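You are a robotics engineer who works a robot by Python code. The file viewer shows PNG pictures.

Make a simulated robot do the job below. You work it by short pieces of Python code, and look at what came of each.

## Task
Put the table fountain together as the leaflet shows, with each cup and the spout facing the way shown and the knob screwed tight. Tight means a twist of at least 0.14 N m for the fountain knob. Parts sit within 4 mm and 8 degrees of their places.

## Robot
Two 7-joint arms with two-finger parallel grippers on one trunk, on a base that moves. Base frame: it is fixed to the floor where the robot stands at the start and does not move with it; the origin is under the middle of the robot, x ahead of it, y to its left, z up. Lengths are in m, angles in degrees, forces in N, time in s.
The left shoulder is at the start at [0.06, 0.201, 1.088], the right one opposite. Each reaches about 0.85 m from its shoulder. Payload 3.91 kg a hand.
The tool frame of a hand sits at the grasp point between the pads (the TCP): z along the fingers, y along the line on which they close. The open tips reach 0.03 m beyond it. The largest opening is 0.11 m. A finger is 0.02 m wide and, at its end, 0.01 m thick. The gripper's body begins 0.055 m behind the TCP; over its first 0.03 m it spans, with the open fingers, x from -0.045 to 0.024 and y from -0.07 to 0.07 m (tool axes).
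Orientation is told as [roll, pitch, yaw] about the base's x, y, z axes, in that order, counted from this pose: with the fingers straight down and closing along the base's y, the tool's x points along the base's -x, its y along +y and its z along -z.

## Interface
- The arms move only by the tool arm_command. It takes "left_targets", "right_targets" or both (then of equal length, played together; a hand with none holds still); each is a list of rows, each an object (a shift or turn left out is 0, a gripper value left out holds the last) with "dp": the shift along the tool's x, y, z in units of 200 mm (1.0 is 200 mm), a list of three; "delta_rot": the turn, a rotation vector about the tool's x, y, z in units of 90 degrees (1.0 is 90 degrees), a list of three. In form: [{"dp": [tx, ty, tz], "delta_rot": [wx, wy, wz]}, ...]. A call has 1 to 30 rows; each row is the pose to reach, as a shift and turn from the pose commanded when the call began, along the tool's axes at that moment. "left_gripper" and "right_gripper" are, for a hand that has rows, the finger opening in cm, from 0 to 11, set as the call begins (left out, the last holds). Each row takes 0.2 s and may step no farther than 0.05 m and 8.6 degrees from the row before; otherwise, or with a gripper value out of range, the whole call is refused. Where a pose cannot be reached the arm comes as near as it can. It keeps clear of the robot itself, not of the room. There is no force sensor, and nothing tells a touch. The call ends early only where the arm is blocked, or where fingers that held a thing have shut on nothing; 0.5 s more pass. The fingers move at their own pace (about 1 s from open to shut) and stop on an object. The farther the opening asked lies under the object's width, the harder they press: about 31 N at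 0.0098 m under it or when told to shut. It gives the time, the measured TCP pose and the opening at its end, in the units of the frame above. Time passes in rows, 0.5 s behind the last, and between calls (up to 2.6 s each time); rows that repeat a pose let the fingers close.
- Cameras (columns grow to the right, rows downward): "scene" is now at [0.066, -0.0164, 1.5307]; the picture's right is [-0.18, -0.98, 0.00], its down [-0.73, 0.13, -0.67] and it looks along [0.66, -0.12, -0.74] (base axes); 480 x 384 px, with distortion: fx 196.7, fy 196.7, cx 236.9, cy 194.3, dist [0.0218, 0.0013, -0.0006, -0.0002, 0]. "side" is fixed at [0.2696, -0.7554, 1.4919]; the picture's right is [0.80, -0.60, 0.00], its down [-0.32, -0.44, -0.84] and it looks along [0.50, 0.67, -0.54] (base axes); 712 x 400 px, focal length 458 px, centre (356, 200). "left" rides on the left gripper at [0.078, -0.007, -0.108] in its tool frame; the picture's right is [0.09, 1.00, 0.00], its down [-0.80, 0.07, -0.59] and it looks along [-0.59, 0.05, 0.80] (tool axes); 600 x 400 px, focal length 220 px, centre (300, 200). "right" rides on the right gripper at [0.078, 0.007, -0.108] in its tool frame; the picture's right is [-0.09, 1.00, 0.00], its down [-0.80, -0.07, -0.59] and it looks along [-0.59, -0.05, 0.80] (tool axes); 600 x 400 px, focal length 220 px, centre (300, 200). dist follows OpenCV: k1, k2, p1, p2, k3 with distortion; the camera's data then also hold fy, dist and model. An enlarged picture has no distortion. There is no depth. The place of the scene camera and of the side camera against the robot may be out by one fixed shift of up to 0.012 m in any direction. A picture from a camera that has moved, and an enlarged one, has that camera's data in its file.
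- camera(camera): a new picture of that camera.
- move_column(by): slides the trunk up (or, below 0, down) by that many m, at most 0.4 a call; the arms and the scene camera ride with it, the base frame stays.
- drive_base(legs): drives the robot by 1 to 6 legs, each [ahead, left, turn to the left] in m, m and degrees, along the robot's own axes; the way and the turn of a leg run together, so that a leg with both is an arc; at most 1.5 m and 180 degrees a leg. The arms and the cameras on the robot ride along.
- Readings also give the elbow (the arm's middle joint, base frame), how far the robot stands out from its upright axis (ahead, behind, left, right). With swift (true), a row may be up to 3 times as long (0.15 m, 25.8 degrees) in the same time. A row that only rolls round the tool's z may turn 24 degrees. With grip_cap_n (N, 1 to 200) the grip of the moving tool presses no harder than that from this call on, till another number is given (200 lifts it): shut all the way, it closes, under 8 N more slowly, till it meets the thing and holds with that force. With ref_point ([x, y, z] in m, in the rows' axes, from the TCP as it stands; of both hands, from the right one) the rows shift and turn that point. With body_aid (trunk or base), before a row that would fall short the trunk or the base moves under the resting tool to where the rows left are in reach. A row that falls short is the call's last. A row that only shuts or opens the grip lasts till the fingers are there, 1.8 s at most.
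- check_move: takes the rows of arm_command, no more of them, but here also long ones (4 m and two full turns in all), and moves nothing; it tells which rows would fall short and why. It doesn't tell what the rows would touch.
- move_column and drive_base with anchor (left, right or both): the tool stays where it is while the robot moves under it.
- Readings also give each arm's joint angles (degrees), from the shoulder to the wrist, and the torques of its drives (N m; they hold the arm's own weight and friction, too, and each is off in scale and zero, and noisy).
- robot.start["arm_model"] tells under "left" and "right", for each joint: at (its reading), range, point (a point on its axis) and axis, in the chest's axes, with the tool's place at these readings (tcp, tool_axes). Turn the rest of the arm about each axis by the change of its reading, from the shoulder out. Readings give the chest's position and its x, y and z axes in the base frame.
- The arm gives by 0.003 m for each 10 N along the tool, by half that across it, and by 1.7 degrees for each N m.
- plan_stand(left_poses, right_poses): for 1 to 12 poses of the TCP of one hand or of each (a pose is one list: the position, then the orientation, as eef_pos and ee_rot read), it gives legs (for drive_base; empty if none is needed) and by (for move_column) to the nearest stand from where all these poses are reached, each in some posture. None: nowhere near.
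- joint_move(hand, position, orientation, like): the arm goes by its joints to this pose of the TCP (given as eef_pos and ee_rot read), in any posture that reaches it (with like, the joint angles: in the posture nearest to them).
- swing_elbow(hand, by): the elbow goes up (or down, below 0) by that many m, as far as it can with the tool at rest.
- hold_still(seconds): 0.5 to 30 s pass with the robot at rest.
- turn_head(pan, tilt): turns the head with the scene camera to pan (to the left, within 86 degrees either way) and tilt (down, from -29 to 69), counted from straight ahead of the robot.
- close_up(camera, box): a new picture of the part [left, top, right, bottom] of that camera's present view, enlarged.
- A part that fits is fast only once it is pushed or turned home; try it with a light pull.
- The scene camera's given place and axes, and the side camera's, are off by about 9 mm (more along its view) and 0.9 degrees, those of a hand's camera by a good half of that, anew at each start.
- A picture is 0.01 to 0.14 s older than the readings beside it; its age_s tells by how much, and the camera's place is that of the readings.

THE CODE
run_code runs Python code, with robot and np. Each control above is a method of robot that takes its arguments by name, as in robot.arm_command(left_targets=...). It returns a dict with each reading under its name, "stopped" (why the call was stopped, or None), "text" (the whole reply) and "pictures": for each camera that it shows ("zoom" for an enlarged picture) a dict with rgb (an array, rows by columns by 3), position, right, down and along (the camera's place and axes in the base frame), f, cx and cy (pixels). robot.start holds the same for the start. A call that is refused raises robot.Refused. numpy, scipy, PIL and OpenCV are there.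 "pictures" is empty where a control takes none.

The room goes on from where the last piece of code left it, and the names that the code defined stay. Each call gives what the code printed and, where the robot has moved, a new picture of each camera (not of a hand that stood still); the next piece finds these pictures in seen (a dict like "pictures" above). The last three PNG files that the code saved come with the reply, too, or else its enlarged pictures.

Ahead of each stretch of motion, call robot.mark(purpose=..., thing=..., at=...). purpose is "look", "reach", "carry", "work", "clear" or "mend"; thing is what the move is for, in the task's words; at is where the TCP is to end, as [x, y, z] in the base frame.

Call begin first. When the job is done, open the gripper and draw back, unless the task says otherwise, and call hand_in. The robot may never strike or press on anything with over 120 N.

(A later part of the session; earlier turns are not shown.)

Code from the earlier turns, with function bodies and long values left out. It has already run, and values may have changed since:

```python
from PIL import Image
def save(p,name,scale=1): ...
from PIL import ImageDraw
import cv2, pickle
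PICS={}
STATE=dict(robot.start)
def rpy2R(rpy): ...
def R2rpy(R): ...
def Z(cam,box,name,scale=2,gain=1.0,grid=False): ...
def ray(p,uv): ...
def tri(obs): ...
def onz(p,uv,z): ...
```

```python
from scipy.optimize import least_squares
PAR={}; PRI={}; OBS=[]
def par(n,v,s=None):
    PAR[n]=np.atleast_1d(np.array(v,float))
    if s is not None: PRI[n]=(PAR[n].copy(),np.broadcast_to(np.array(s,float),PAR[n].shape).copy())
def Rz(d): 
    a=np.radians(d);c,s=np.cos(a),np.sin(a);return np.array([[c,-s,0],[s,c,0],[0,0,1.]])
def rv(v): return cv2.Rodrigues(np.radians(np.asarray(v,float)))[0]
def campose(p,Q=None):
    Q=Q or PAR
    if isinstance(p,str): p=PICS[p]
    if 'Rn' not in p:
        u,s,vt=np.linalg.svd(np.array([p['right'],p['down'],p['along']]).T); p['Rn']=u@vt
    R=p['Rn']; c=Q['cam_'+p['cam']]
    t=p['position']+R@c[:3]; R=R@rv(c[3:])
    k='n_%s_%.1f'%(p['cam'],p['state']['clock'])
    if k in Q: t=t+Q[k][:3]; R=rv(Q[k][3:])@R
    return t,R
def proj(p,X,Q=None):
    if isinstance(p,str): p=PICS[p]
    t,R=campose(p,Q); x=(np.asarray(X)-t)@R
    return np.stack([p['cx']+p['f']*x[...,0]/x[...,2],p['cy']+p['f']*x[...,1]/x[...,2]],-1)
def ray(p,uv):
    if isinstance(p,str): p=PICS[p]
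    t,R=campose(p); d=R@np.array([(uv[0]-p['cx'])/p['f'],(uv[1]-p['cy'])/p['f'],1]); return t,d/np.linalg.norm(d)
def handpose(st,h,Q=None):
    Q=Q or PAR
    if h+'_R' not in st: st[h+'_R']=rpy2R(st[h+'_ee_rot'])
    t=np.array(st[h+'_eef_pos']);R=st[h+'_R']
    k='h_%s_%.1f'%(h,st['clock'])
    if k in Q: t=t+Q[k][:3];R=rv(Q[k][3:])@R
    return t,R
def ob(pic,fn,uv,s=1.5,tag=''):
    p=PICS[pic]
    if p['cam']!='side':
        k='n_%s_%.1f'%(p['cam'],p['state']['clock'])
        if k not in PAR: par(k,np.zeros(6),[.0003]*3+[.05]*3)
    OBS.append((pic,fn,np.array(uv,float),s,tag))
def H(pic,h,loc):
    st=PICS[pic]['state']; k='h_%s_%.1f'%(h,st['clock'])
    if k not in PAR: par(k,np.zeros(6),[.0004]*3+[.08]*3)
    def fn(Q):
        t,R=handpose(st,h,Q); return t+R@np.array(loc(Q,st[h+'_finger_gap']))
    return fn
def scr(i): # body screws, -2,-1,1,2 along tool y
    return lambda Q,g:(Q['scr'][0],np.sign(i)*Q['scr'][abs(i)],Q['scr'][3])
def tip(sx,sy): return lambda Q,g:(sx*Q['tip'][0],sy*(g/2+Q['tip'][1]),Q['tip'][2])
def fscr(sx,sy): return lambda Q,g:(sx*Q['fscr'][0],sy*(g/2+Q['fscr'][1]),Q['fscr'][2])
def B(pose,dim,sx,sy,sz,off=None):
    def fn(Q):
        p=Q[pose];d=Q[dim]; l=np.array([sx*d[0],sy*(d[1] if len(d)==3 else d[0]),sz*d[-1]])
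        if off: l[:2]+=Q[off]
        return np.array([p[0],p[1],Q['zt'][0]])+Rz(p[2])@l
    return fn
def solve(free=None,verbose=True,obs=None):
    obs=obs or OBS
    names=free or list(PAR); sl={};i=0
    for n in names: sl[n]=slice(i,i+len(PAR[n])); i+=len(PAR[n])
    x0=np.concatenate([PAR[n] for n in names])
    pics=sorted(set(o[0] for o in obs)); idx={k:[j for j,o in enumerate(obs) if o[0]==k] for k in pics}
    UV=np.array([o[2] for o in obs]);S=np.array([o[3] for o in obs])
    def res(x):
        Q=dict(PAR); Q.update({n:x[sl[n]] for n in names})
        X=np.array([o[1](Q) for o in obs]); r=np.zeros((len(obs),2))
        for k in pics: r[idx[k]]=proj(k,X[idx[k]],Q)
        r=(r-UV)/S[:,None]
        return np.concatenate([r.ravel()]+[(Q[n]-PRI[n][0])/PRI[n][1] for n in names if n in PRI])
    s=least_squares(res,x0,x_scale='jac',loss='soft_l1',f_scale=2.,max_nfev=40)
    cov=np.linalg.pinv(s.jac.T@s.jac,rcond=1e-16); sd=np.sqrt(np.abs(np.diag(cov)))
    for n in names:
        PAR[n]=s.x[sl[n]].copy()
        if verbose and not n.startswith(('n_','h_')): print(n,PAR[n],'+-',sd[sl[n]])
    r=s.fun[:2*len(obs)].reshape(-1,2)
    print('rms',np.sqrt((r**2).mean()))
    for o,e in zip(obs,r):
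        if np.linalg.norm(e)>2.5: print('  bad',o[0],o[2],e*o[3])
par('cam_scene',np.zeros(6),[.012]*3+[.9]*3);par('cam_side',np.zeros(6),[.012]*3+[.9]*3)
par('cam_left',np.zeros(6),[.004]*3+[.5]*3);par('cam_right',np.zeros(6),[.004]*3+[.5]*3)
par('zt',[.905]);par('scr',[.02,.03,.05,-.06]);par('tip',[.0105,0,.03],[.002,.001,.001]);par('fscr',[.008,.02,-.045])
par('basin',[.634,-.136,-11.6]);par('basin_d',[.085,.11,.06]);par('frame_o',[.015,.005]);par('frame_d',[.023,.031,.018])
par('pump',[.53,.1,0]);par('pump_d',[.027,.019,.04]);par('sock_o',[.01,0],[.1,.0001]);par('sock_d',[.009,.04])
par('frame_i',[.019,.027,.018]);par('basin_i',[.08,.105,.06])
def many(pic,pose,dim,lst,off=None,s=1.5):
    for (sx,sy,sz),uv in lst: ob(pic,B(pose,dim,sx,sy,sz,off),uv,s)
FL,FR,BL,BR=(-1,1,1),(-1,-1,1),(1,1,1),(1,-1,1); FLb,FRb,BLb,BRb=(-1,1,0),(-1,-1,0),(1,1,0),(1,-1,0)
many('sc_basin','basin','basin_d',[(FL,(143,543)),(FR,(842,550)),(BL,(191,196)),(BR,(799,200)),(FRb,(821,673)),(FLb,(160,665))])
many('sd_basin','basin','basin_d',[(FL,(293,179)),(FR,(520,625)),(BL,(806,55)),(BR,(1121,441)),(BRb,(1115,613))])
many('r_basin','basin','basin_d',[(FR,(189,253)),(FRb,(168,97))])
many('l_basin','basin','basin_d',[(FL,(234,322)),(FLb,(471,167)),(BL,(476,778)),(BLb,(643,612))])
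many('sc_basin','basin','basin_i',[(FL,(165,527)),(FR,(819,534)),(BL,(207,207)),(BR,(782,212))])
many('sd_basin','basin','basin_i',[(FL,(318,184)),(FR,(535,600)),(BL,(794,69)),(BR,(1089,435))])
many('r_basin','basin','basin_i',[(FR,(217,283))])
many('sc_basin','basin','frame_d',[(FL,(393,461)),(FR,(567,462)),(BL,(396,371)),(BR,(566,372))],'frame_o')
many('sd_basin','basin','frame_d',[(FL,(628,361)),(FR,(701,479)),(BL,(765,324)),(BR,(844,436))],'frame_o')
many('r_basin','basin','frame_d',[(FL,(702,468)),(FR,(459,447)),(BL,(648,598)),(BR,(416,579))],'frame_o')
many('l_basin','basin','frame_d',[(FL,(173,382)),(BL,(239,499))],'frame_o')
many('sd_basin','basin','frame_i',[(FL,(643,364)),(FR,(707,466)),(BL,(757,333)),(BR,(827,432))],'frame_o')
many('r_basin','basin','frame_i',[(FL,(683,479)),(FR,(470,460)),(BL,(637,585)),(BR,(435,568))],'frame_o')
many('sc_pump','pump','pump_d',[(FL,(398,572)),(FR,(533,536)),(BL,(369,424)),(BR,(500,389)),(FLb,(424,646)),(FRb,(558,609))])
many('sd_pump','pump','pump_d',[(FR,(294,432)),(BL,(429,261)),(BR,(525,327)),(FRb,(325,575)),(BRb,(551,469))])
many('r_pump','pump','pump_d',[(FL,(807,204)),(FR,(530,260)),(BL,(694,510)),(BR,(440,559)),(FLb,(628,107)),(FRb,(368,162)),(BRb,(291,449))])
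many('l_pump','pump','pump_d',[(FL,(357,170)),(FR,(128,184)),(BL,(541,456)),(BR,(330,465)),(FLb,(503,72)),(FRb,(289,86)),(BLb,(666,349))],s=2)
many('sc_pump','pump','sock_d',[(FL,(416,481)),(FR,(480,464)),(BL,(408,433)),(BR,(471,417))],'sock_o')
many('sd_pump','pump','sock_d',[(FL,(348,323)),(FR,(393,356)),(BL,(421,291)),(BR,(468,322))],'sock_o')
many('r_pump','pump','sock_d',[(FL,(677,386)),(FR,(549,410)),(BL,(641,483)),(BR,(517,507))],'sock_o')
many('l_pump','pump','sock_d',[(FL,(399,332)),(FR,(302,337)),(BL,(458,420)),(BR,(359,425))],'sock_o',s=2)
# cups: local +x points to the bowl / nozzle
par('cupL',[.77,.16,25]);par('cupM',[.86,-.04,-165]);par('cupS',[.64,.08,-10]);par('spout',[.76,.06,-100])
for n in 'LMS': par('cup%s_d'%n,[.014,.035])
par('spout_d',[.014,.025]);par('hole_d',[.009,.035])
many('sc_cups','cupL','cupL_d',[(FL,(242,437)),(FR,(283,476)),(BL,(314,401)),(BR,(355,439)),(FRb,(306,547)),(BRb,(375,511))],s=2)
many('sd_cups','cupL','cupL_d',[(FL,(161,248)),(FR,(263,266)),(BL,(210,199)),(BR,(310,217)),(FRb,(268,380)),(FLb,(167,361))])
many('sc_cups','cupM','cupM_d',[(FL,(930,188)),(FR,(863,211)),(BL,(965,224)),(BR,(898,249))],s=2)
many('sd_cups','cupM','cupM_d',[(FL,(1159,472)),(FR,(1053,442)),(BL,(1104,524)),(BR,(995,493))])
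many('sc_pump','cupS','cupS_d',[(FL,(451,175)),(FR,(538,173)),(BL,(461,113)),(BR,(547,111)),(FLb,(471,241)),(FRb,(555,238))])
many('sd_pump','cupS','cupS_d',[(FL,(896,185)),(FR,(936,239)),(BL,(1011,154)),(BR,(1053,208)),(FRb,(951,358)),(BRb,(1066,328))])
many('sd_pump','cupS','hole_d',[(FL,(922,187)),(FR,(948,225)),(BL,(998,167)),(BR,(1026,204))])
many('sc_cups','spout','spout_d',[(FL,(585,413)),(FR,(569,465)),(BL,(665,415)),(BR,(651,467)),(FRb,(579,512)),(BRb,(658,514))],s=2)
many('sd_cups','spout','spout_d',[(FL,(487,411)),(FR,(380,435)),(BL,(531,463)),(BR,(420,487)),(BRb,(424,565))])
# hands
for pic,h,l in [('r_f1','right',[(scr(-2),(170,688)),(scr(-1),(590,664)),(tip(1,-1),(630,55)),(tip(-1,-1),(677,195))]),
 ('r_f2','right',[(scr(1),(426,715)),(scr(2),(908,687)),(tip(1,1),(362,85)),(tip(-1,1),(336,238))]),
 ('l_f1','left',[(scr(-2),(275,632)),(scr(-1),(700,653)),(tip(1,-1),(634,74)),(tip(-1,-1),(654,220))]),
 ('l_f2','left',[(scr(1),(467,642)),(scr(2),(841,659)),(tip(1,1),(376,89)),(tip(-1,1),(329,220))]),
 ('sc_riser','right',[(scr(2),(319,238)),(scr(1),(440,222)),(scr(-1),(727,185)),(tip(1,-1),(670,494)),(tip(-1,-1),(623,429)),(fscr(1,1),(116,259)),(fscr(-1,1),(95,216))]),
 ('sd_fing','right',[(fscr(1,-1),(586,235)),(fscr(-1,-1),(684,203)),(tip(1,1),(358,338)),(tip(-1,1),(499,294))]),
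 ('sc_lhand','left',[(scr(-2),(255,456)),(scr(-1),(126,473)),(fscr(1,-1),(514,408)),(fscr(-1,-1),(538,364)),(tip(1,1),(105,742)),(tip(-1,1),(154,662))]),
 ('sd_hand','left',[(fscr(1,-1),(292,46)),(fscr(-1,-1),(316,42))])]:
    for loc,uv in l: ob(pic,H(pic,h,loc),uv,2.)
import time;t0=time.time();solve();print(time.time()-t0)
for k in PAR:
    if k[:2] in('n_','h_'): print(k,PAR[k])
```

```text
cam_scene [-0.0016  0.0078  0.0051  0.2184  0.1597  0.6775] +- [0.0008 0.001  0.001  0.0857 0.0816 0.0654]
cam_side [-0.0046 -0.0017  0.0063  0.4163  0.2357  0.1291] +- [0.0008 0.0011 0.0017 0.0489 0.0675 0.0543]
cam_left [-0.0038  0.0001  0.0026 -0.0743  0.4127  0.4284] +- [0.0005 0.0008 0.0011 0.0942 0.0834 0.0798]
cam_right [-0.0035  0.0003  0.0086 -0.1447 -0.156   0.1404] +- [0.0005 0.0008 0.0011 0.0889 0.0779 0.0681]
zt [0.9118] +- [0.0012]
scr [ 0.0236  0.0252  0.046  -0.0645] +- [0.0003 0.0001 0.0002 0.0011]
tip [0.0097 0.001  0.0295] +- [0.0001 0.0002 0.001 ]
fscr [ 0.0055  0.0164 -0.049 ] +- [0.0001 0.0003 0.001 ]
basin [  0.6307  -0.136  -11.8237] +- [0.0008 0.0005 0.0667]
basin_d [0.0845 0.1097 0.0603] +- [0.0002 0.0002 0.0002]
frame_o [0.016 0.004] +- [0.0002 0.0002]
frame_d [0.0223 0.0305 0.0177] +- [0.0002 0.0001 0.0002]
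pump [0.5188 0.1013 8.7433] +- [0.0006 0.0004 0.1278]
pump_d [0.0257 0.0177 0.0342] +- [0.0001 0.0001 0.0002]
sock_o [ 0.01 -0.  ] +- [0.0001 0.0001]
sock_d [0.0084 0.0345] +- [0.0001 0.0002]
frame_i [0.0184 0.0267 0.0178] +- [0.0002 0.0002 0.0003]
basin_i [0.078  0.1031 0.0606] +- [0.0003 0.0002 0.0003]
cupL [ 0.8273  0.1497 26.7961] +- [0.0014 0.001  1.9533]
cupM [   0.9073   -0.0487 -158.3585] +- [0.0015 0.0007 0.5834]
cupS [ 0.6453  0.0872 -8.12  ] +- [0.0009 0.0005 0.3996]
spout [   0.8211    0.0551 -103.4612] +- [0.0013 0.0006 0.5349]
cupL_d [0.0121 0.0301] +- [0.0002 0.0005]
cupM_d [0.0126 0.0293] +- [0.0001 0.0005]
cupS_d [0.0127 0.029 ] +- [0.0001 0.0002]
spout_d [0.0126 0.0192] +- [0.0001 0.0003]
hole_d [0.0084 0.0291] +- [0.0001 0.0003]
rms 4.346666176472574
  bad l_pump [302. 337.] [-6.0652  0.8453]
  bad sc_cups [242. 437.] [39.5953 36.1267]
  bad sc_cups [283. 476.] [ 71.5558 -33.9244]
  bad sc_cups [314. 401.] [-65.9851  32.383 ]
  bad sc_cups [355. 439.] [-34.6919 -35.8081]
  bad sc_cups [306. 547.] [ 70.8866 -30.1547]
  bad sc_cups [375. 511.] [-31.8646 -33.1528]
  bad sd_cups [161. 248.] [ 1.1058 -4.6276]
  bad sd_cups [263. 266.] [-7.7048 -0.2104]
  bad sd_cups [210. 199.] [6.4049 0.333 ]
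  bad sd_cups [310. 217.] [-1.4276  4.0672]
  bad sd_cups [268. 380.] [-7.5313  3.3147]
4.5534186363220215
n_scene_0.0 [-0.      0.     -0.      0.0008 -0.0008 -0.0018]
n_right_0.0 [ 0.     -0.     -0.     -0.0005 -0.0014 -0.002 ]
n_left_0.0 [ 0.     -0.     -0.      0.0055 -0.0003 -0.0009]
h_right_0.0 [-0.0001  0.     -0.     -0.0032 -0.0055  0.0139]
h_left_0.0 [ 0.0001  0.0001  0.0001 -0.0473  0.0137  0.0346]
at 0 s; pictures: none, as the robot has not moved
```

```python
bad=[(242,437),(283,476),(314,401),(355,439),(306,547),(375,511)]
OBS[:]=[o for o in OBS if not(o[0]=='sc_cups' and tuple(o[2].astype(int)) in bad)]
many('sc_cups','cupL','cupL_d',[(BL,(242,437)),(FL,(283,476)),(BR,(314,401)),(FR,(355,439)),(FLb,(306,547)),(FRb,(375,511))],s=2)
par('plate',[.8,.37,0]);par('plate_d',[.077,.102,.005]);par('hub_o',[-.016,-.014]);par('hub_d',[.02,.02]);par('phole_d',[.0085,.02])
many('sd_plate','plate','plate_d',[(FL,(199,331)),(FR,(672,588)),(BL,(681,168)),(BR,(1167,394)),(FLb,(201,347)),(FRb,(673,607)),(BRb,(1167,412))])
many('sd_plate','plate','hub_d',[(FL,(546,331)),(FR,(637,376)),(BR,(760,333)),(BL,(668,289))],'hub_o')
many('sd_plate','plate','phole_d',[(FL,(605,331)),(FR,(646,351)),(BR,(700,331)),(BL,(660,311))],'hub_o')
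solve()
zt=PAR['zt'][0]
print('riser')
for uv in [(317,127),(371,88),(1009,563),(955,614)]: print(onz('sd_riser',uv,zt+.016))
for uv in [(316,181),(946,671)]: print(onz('sd_riser',uv,zt))
print('stud',onz('sd_riser',(1033,660),zt+.008),onz('sd_riser',(988,626),zt+.008),tri([('sd_riser',(1033,660)),('sc_riser',(573,319))]))
print('knob',tri([('sd_riser',(382,628)),('sc_riser',(512,514))]))
Z('scene',[90,130,170,240],'sc_leafR',gain=1.8)
Z('side',[130,30,330,220],'sd_leaf',gain=1.8)
Z('scene',[220,0,320,170],'sc_press',gain=1.5)
```

```text
cam_scene [-0.0019  0.0074  0.0051  0.1746  0.1824  0.6608] +- [0.0008 0.001  0.001  0.0826 0.0809 0.0649]
cam_side [-0.0044 -0.0021  0.0059  0.3803  0.2342  0.1441] +- [0.0008 0.0011 0.0017 0.0415 0.0665 0.0521]
cam_left [-0.0039  0.0001  0.0027 -0.053   0.4163  0.4337] +- [0.0005 0.0008 0.0011 0.0933 0.0831 0.0793]
cam_right [-0.0034  0.0004  0.0085 -0.1086 -0.1798  0.1329] +- [0.0005 0.0008 0.0011 0.0858 0.0767 0.068 ]
zt [0.9116] +- [0.0012]
scr [ 0.0235  0.0253  0.0461 -0.0645] +- [0.0003 0.0001 0.0002 0.0011]
tip [0.0097 0.001  0.0295] +- [0.0001 0.0002 0.001 ]
fscr [ 0.0055  0.0164 -0.0491] +- [0.0001 0.0003 0.001 ]
basin [  0.6307  -0.136  -11.8184] +- [0.0008 0.0005 0.0665]
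basin_d [0.0845 0.1097 0.0603] +- [0.0002 0.0002 0.0002]
frame_o [0.016 0.004] +- [0.0002 0.0002]
frame_d [0.0223 0.0305 0.0177] +- [0.0002 0.0001 0.0002]
pump [0.5188 0.1013 8.7292] +- [0.0006 0.0004 0.127 ]
pump_d [0.0257 0.0177 0.0343] +- [0.0001 0.0001 0.0002]
sock_o [ 0.01 -0.  ] +- [0.0001 0.0001]
sock_d [0.0084 0.0345] +- [0.0001 0.0002]
frame_i [0.0184 0.0267 0.0177] +- [0.0002 0.0002 0.0003]
basin_i [0.0781 0.1031 0.0606] +- [0.0003 0.0002 0.0003]
cupL [ 0.8281  0.1508 31.7647] +- [0.0013 0.0006 0.5216]
cupM [   0.9074   -0.0488 -158.3637] +- [0.0015 0.0007 0.5837]
cupS [ 0.6453  0.0871 -8.1209] +- [0.0009 0.0005 0.3996]
spout [   0.8211    0.0549 -103.4327] +- [0.0013 0.0006 0.5342]
cupL_d [0.0127 0.0292] +- [0.0001 0.0003]
cupM_d [0.0126 0.0291] +- [0.0001 0.0004]
cupS_d [0.0127 0.0289] +- [0.0001 0.0002]
spout_d [0.0126 0.0191] +- [0.0001 0.0003]
hole_d [0.0084 0.0291] +- [0.0001 0.0003]
plate [0.8465 0.3925 7.427 ] +- [0.0014 0.001  0.1262]
plate_d [0.0766 0.1016 0.0049] +- [0.0003 0.0003 0.0003]
hub_o [-0.3712 -0.5404] +- [419.7236 621.6934]
hub_d [0.0093 0.3036] +- [ 11.2216 331.7935]
phole_d [0.0042 0.3037] +- [  5.0077 331.64  ]
rms 0.5269152346127114
  bad l_pump [302. 337.] [-6.0306  0.7612]
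riser
[ 0.6228 -0.3344  0.9276]
[ 0.6384 -0.3326  0.9276]
[ 0.6554 -0.4895  0.9276]
[ 0.6398 -0.4911  0.9276]
[ 0.6234 -0.334   0.9116]
[ 0.6401 -0.4911  0.9116]
stud [ 0.6489 -0.5023  0.9196] [ 0.6478 -0.4927  0.9196] (array([ 0.6488, -0.5023,  0.9197]), [np.float64(5.3665441792537993e-08), np.float64(5.366544182993219e-08)])
knob (array([ 0.5575, -0.4331,  0.9277]), [np.float64(0.00015794209735219098), np.float64(0.00015794209735235773)])
at 0 s; pictures: sc_leafR.png, sd_leaf.png, sc_press.png
```

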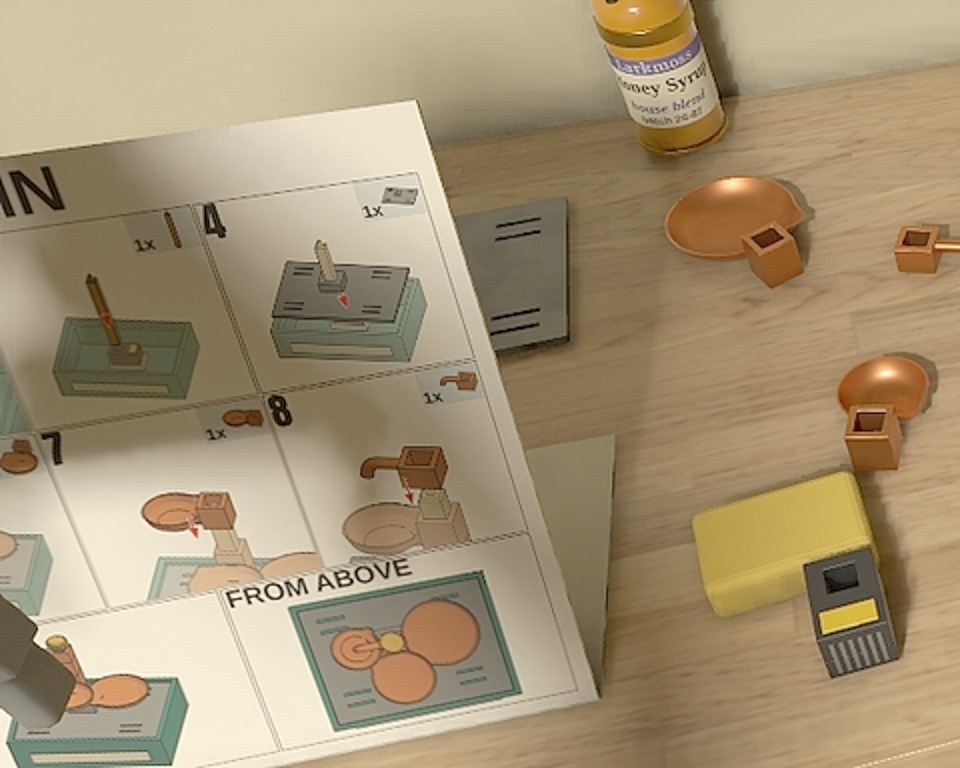

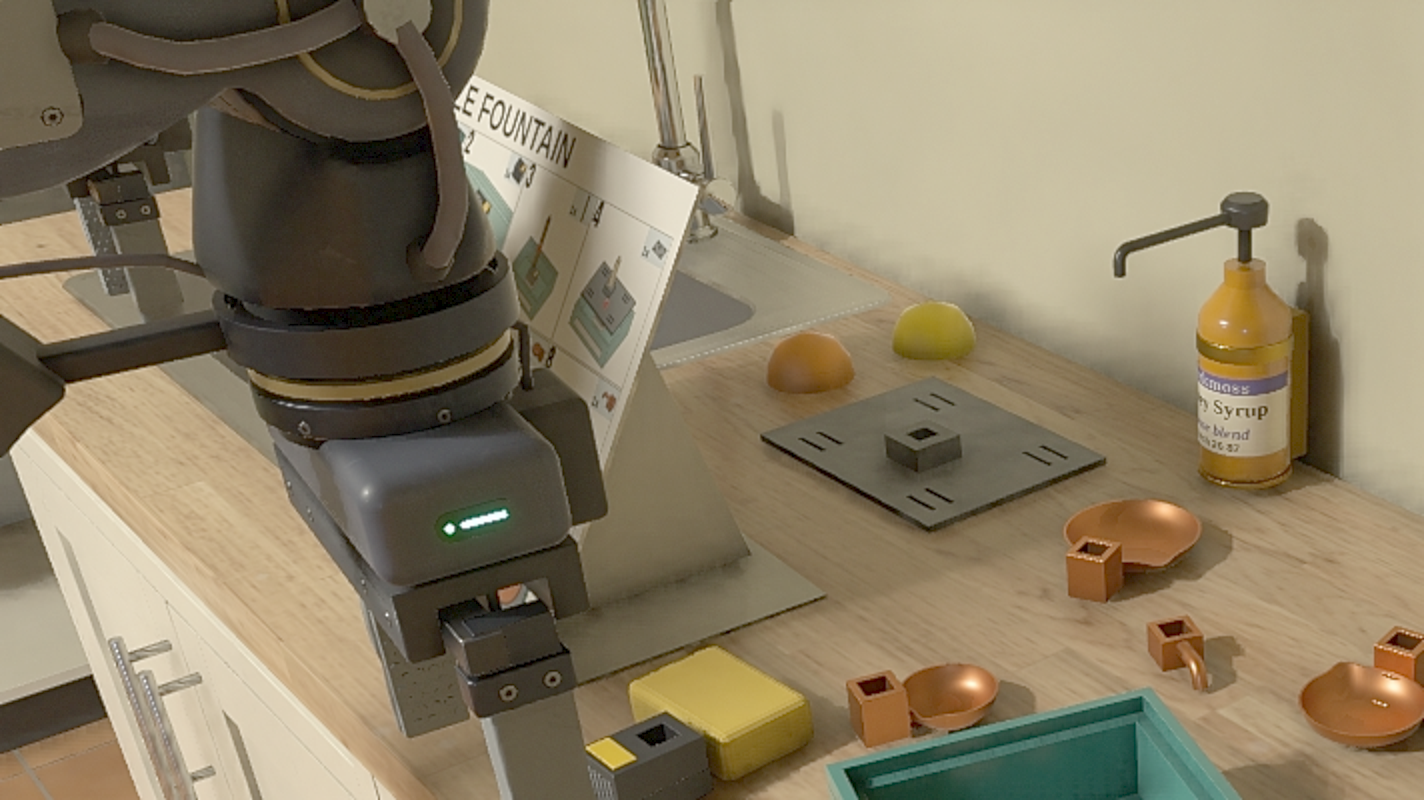

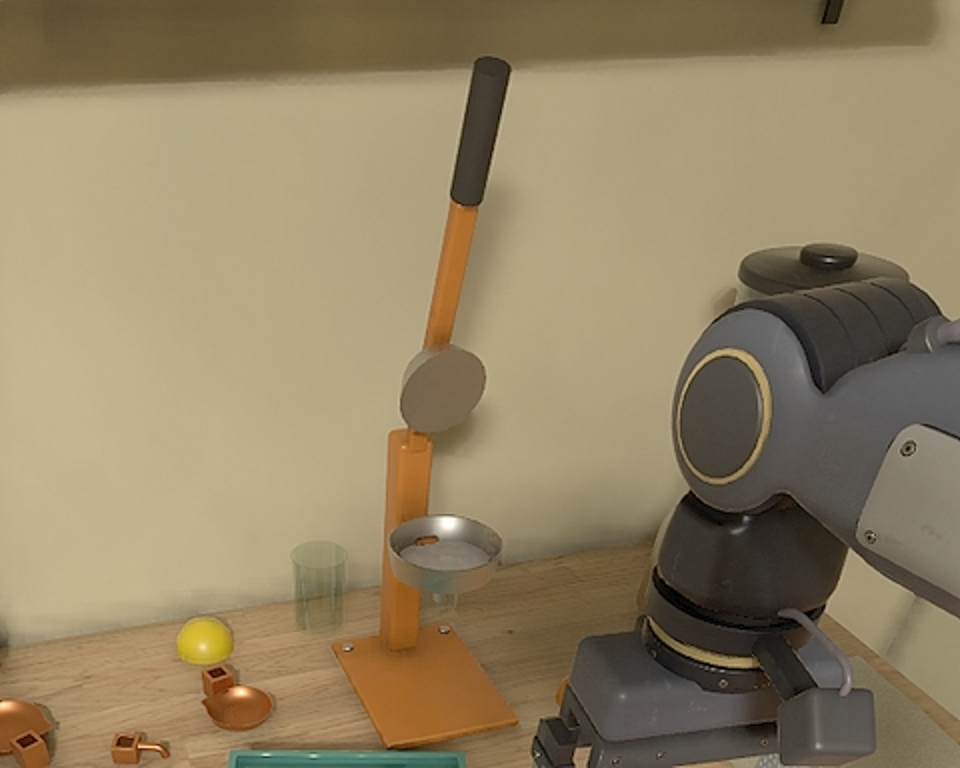

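```python
par('hub_o',[-.016,-.014]);par('hub_d',[.02,.02]);par('phole_d',[.0085,.02],[.0002,.1])
def hubb(sx,sy):
    return lambda Q: np.array([Q['plate'][0],Q['plate'][1],Q['zt'][0]])+Rz(Q['plate'][2])@np.array([Q['hub_o'][0]+sx*Q['hub_d'][0],Q['hub_o'][1]+sy*Q['hub_d'][0],Q['plate_d'][2]])
ob('sd_plate',hubb(-1,-1),(640,437),2);ob('sd_plate',hubb(1,-1),(764,393),2);ob('sd_plate',hubb(-1,1),(551,391),2)
many('sc_leafR','plate','plate_d',[(BR,(567,197)),(FR,(569,341))])
solve(['plate','plate_d','hub_o','hub_d','phole_d'])
print('leaf top right',tri([('sc_leafR',(416,99)),('sd_leaf',(699,186))]))
print('leaf bottom right',tri([('sc_leafR',(599,699)),('l_f1',(481,131))]))
print('leaf bottom left',tri([('sc_lhand',(203,887)),('l_f2',(612,98))]))
print('leaf base',onz('sc_leafR',(615,435),zt))
print('bottle',onz('sd_leaf',(1243,470),zt),onz('sc_leafR',(685,135),zt))
print('sponge',[onz('sc_pump',uv,zt+.028) for uv in [(155,325),(460,240),(505,385),(180,475)]],onz('r_pump',(280,505),zt),onz('sd_pump',(590,443),zt))
print('lemon',onz('sc_cups',(877,140),zt),'orange',onz('sd_leaf',(810,375),zt),'lemon2',onz('sd_leaf',(934,345),zt))
print('wall',onz('sc_cups',(600,88),zt),onz('sd_leaf',(1100,368),zt))
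print('counter edge',onz('sc_pump',(800,735),zt),onz('sc_riser',(600,690),zt))
for k in ['scene','side','left','right']:
    p=dict(robot.start['pictures'][k]);p['cam']=k;p['state']=PICS['sc_pump']['state'];PICS[k+'0']=p
print('press bowl',tri([('sc_press',(446,544)),('side0',(458,168))]))
print('press cone',tri([('sc_press',(445,388)),('side0',(479,98))]))
print('press grip low',tri([('sc_press',(465,203)),('side0',(486,10))]))
print('press base',[onz('sc_press',uv,zt+.008) for uv in [(333,647),(388,745),(517,722),(450,625)]])
print('bottle top',tri([('scene0',(147,114)),('side0',(356,79))]), 'orange',onz('side0',(506,302),zt+.03),'blender',onz('side0',(672,350),zt))
print('handles',tri([('right0',(534,87)),('left0',(201,100))]),tri([('right0',(430,106)),('left0',(98,100))]))
print('base front',onz('right0',(350,12),0.25),onz('right0',(350,12),0.1))
print('cam housing',[ (lambda X:(X-handpose(STATE,'right')[0])@handpose(STATE,'right')[1])(tri(o)[0]) for o in [[('sc_hand',(797,690)),('sd_hand',(80,222))],[('sc_hand',(790,582)),('sd_hand',(148,152))]]])
print(robot.plan_stand(left_poses=[[.83,.376,.95,0,-30,7],[.519,.10,.955,0,0,9],[.65,-.125,1.0,0,0,0]],right_poses=[[.64,-.45,.95,45,0,-90],[.65,-.125,1.15,0,0,0],[.907,-.049,.96,0,0,20]]))
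```

```text
plate [0.8464 0.3923 7.3749] +- [0.0003 0.0005 0.1051]
plate_d [0.0765 0.1017 0.0049] +- [0.0002 0.0003 0.0003]
hub_o [-0.0138 -0.011 ] +- [0.0005 0.0007]
hub_d [0.0189 0.0212] +- [0.0001 0.0005]
phole_d [0.0085 0.0214] +- [0.0001 0.0005]
rms 0.5674962250484401
  bad l_pump [302. 337.] [-6.0306  0.7612]
  bad sc_leafR [569. 341.] [-2.1193 -5.5842]
leaf top right (array([0.6474, 0.2401, 1.1766]), [np.float64(0.00023749470207165256), np.float64(0.00023749470207145462)])
leaf bottom right (array([0.4983, 0.2311, 0.9152]), [np.float64(8.521909302615576e-05), np.float64(8.521909302624949e-05)])
leaf bottom left (array([0.4744, 0.6211, 0.9148]), [np.float64(0.0001883431842603188), np.float64(0.00018834318426036046)])
leaf base [0.6918 0.2439 0.9116]
bottle [1.0058 0.2355 0.9116] [1.0035 0.2245 0.9116]
sponge [array([0.5933, 0.1835, 0.9396]), array([0.6093, 0.0993, 0.9396]), array([0.5529, 0.0875, 0.9396]), array([0.5384, 0.1734, 0.9396])] [0.558  0.0898 0.9116] [0.5572 0.0918 0.9116]
lemon [ 1.0003 -0.0424  0.9116] orange [0.8401 0.5728 0.9116] lemon2 [0.9472 0.5699 0.9116]
wall [1.0542 0.0553 0.9116] [1.0274 0.4503 0.9116]
counter edge [0.445  0.0194 0.9116] [ 0.4952 -0.4375  0.9116]
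press bowl (array([ 0.8514, -0.2764,  1.0954]), [np.float64(0.0008155120545840676), np.float64(0.0008155120545840119)])
press cone (array([ 0.8856, -0.2735,  1.2202]), [np.float64(0.0013775482150051872), np.float64(0.0013775482150052228)])
press grip low (array([ 0.8718, -0.2722,  1.3584]), [np.float64(0.0016800040415662157), np.float64(0.0016800040415661994)])
press base [array([ 0.9633, -0.1885,  0.9196]), array([ 0.7772, -0.2102,  0.9196]), array([ 0.7881, -0.353 ,  0.9196]), array([ 0.9818, -0.3348,  0.9196])]
bottle top (array([1.0006, 0.2277, 1.1043]), [np.float64(0.0028567306090472805), np.float64(0.002856730609047418)]) orange [ 0.7965 -0.4576  0.9416] blender [ 0.9474 -0.6616  0.9116]
handles (array([0.4256, 0.2159, 0.8026]), [np.float64(0.0006873777724920871), np.float64(0.0006873777724920292)]) (array([0.4441, 0.0209, 0.7969]), [np.float64(0.00010275263269302808), np.float64(0.00010275263269307383)])
base front [ 0.2461 -0.0572  0.25  ] [ 0.2383 -0.0306  0.1   ]
cam housing [array([ 0.1001, -0.0003, -0.1286]), array([ 0.0839, -0.0029, -0.1409])]
{'stopped': None, 'text': 'legs: None\nby: None', 'legs': None, 'by': None, 'pictures': {}}
at 0 s; pictures: scene, side
```

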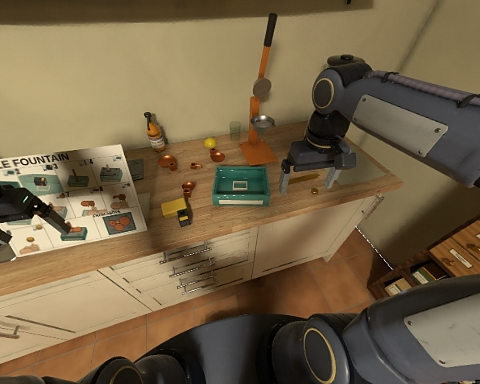

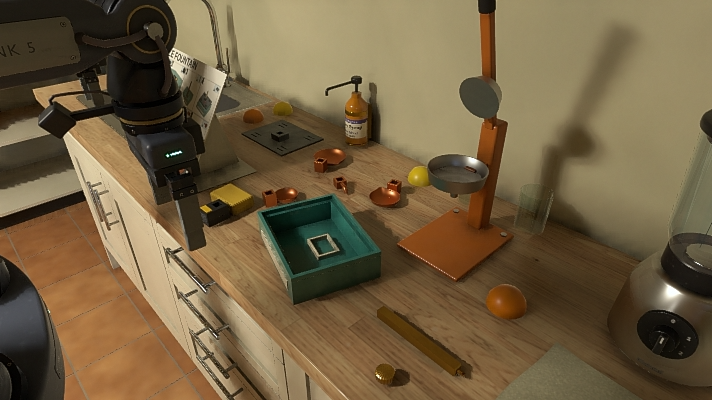

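```python
Z('right',[240,0,480,160],'r_base',gain=2)
Z('left',[120,0,330,140],'l_base',gain=2)
Z('scene',[120,100,190,156],'sc_bottle',gain=1.5)
for lp in [[.834,.38,.95,0,0,-82.6],[.834,.37,.95,0,30,-82.6],[.907,-.049,.95,0,0,21.6],[.97,-.049,.95,0,0,21.6],[1.0,0,.95,0,0,0]]:
    print(lp,robot.plan_stand(left_poses=[lp])['text'])
```

```text
[0.834, 0.38, 0.95, 0, 0, -82.6] legs: [[0.15, 0.15, 0.0], [0.0, 0.0, -15.0]]
by: 0.0
[0.834, 0.37, 0.95, 0, 30, -82.6] legs: [[0.15, 0.15, 0.0], [0.0, 0.0, -30.0]]
by: -0.1
[0.907, -0.049, 0.95, 0, 0, 21.6] legs: [[0.15, -0.075, 0.0], [0.0, 0.0, -60.0]]
by: 0.0
[0.97, -0.049, 0.95, 0, 0, 21.6] legs: None
by: None
[1.0, 0, 0.95, 0, 0, 0] legs: None
by: None
at 0 s; pictures: scene, side, r_base.png, l_base.png, sc_bottle.png
```

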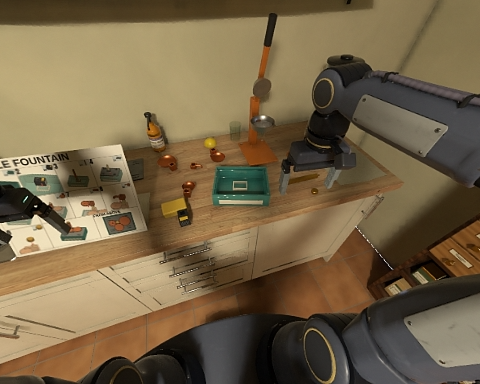

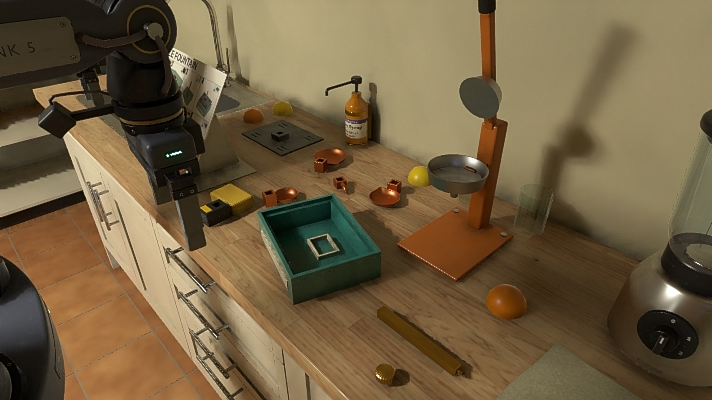

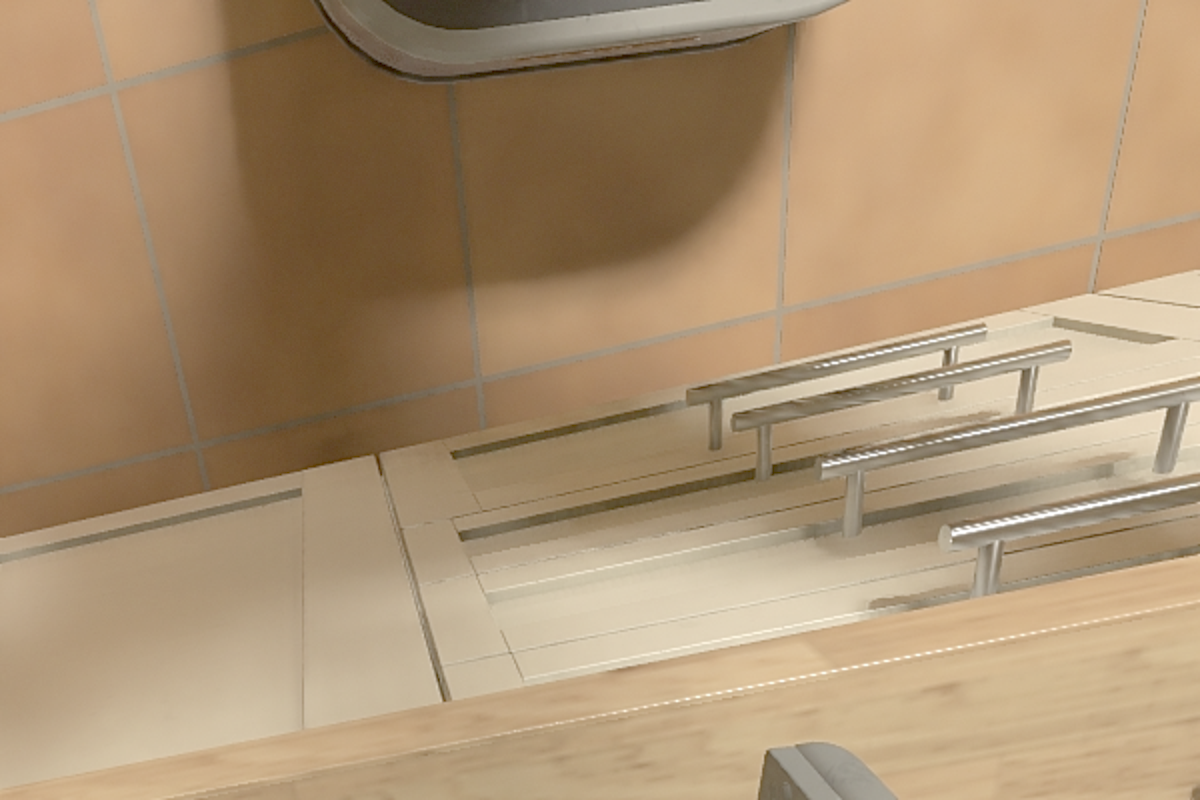

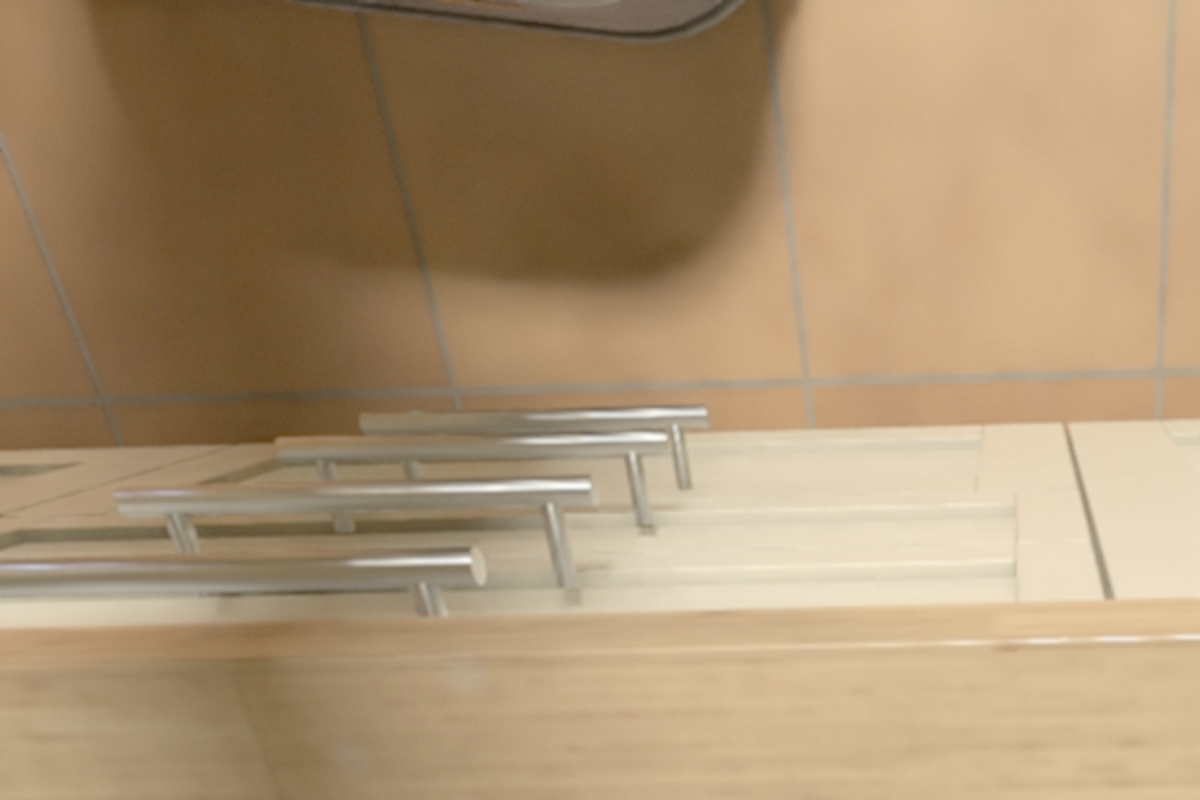

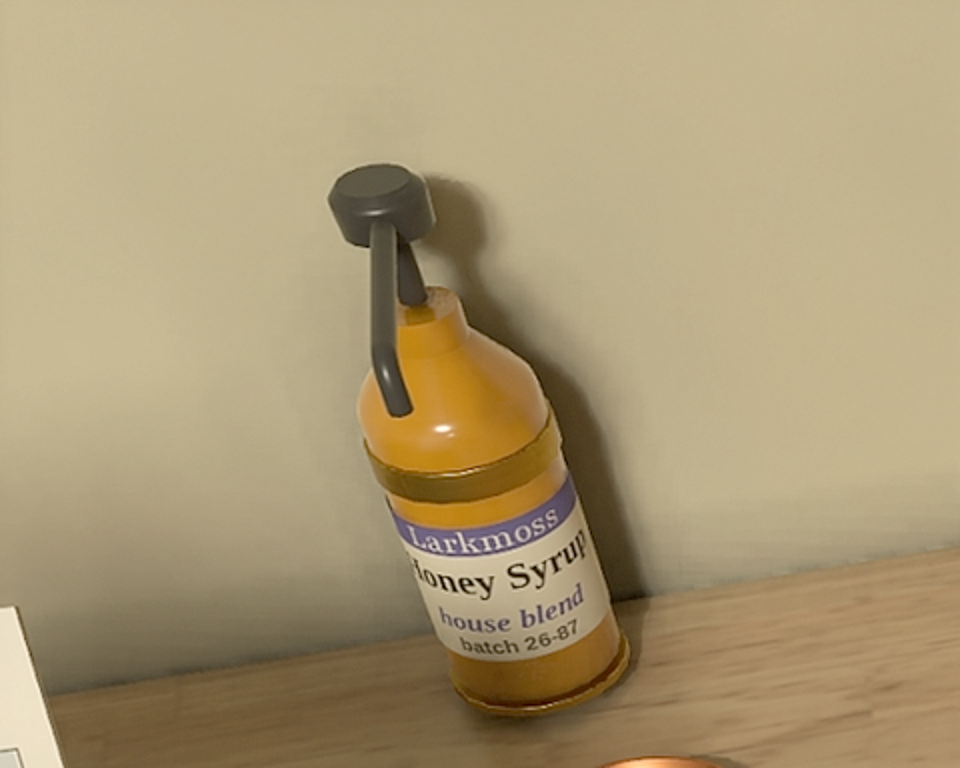

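```python
print('nozzle',tri([('sc_bottle',(383,350)),('sd_leaf',(1124,246))]),tri([('sc_bottle',(401,413)),('sd_leaf',(1119,275))]),tri([('sc_bottle',(373,180)),('sd_leaf',(1244,198))]))
print('low handle',tri([('r_base',(985,332)),('l_base',(707,417))]),tri([('r_base',(688,396)),('l_base',(360,425))]))
print('handle2',tri([('r_base',(1070,351)),('l_base',(668,443))]))
for z in [.05,.1,.15,.2,.25,.3]:
    print(z,[onz('r_base',uv,z)[:2].round(3).tolist() for uv in [(315,2),(370,58),(430,81),(600,63),(730,45),(845,2)]],[onz('l_base',uv,z)[:2].round(3).tolist() for uv in [(295,2),(500,28),(650,41),(700,28),(742,2)]])
AM=robot.start['arm_model']
for h in AM:
    for k in ['at','range','point','axis','tcp','tool_axes']: AM[h][k]=np.array(AM[h][k],float)
def fk(h,q,chest):
    m=AM[h];R=np.eye(3);t=np.zeros(3);pts=[];axs=[]
    for i in range(7):
        p=R@m['point'][i]+t;a=R@m['axis'][i];a/=np.linalg.norm(a);pts.append(p);axs.append(a)
        Ri=rv(a*(q[i]-m['at'][i]));R=Ri@R;t=Ri@(t-p)+p
    ct,cR=chest
    return ct+cR@(R@m['tcp']+t),cR@R@m['tool_axes'].T,np.array(pts)@cR.T+ct,np.array(axs)@cR.T
def chest_of(st): return np.array(st['chest position']),np.array(st['chest axes']).T
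t,R,pts,axs=fk('right',STATE['right_joint angles'],chest_of(STATE));print(t,STATE['right_eef_pos'],pts)
def circles(pic,sph,name,gain=2):
    p=PICS[pic];im=Image.fromarray(((p['rgb']/255.)**(1/gain)*255).astype(np.uint8));d=ImageDraw.Draw(im);o,Rc=campose(p)
    for c,r in sph:
        v=c-o;v/=np.linalg.norm(v);a=np.cross(v,[0,0,1]);a/=np.linalg.norm(a);b=np.cross(v,a)
        th=np.linspace(0,2*np.pi,30);uv=proj(p,c+r*(np.outer(np.cos(th),a)+np.outer(np.sin(th),b)));d.line([tuple(x) for x in uv],fill=(255,0,0))
    im.save(name)
Z('side',[0,0,356,200],'sd_arm');Z('scene',[240,30,480,222],'sc_arm')
sph=[(pts[3]+(pts[5]-pts[3])*s,.05) for s in np.linspace(0,1,6)]+[(pts[6],.04)]
circles('sd_arm',sph,'a.png');circles('sc_arm',sph,'b.png')
```

```text
nozzle (array([0.8973, 0.2113, 1.1011]), [np.float64(0.00024652806159946255), np.float64(0.00024652806159916683)]) (array([0.8928, 0.2115, 1.0831]), [np.float64(0.0003851898368855547), np.float64(0.0003851898368855917)]) (array([0.9969, 0.2225, 1.1092]), [np.float64(0.00036274888554174673), np.float64(0.0003627488855416042)])
low handle (array([0.4266, 0.2183, 0.4086]), [np.float64(4.7367516960349815e-05), np.float64(4.7367516960375185e-05)]) (array([0.4472, 0.0188, 0.4104]), [np.float64(0.0005589955245478493), np.float64(0.000558995524547875)])
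handle2 (array([0.4267, 0.2187, 0.5124]), [np.float64(0.0001966292081205243), np.float64(0.0001966292081205536)])
0.05 [[0.18, -0.22], [0.22, -0.176], [0.24, -0.125], [0.242, 0.021], [0.24, 0.131], [0.222, 0.223]] [[0.241, -0.127], [0.242, 0.014], [0.24, 0.12], [0.23, 0.156], [0.213, 0.187]]
0.1 [[0.185, -0.221], [0.223, -0.178], [0.242, -0.129], [0.244, 0.011], [0.243, 0.116], [0.225, 0.204]] [[0.244, -0.105], [0.246, 0.03], [0.243, 0.131], [0.234, 0.166], [0.218, 0.195]]
0.15 [[0.189, -0.221], [0.226, -0.181], [0.245, -0.134], [0.247, -0.0], [0.245, 0.101], [0.228, 0.186]] [[0.247, -0.084], [0.249, 0.046], [0.247, 0.142], [0.237, 0.176], [0.222, 0.203]]
0.2 [[0.194, -0.222], [0.23, -0.184], [0.247, -0.139], [0.249, -0.011], [0.248, 0.086], [0.231, 0.167]] [[0.251, -0.062], [0.252, 0.061], [0.25, 0.154], [0.241, 0.185], [0.226, 0.212]]
0.25 [[0.199, -0.223], [0.233, -0.186], [0.25, -0.144], [0.251, -0.021], [0.25, 0.071], [0.234, 0.148]] [[0.254, -0.041], [0.255, 0.077], [0.253, 0.165], [0.244, 0.195], [0.231, 0.22]]
0.3 [[0.204, -0.224], [0.236, -0.189], [0.252, -0.148], [0.254, -0.032], [0.252, 0.056], [0.238, 0.129]] [[0.257, -0.019], [0.258, 0.092], [0.256, 0.176], [0.248, 0.205], [0.235, 0.229]]
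[ 0.3703 -0.2457  1.1917] [0.3725, -0.2452, 1.1909] [[ 0.0597 -0.1463  0.9364]
 [ 0.0597 -0.2015  1.0875]
 [ 0.0618 -0.2364  1.1827]
 [ 0.0667 -0.3179  1.4048]
 [ 0.1638 -0.2948  1.4022]
 [ 0.3701 -0.2456  1.3967]
 [ 0.3702 -0.2457  1.3267]]
at 0 s; pictures: sc_arm.png, a.png, b.png
```

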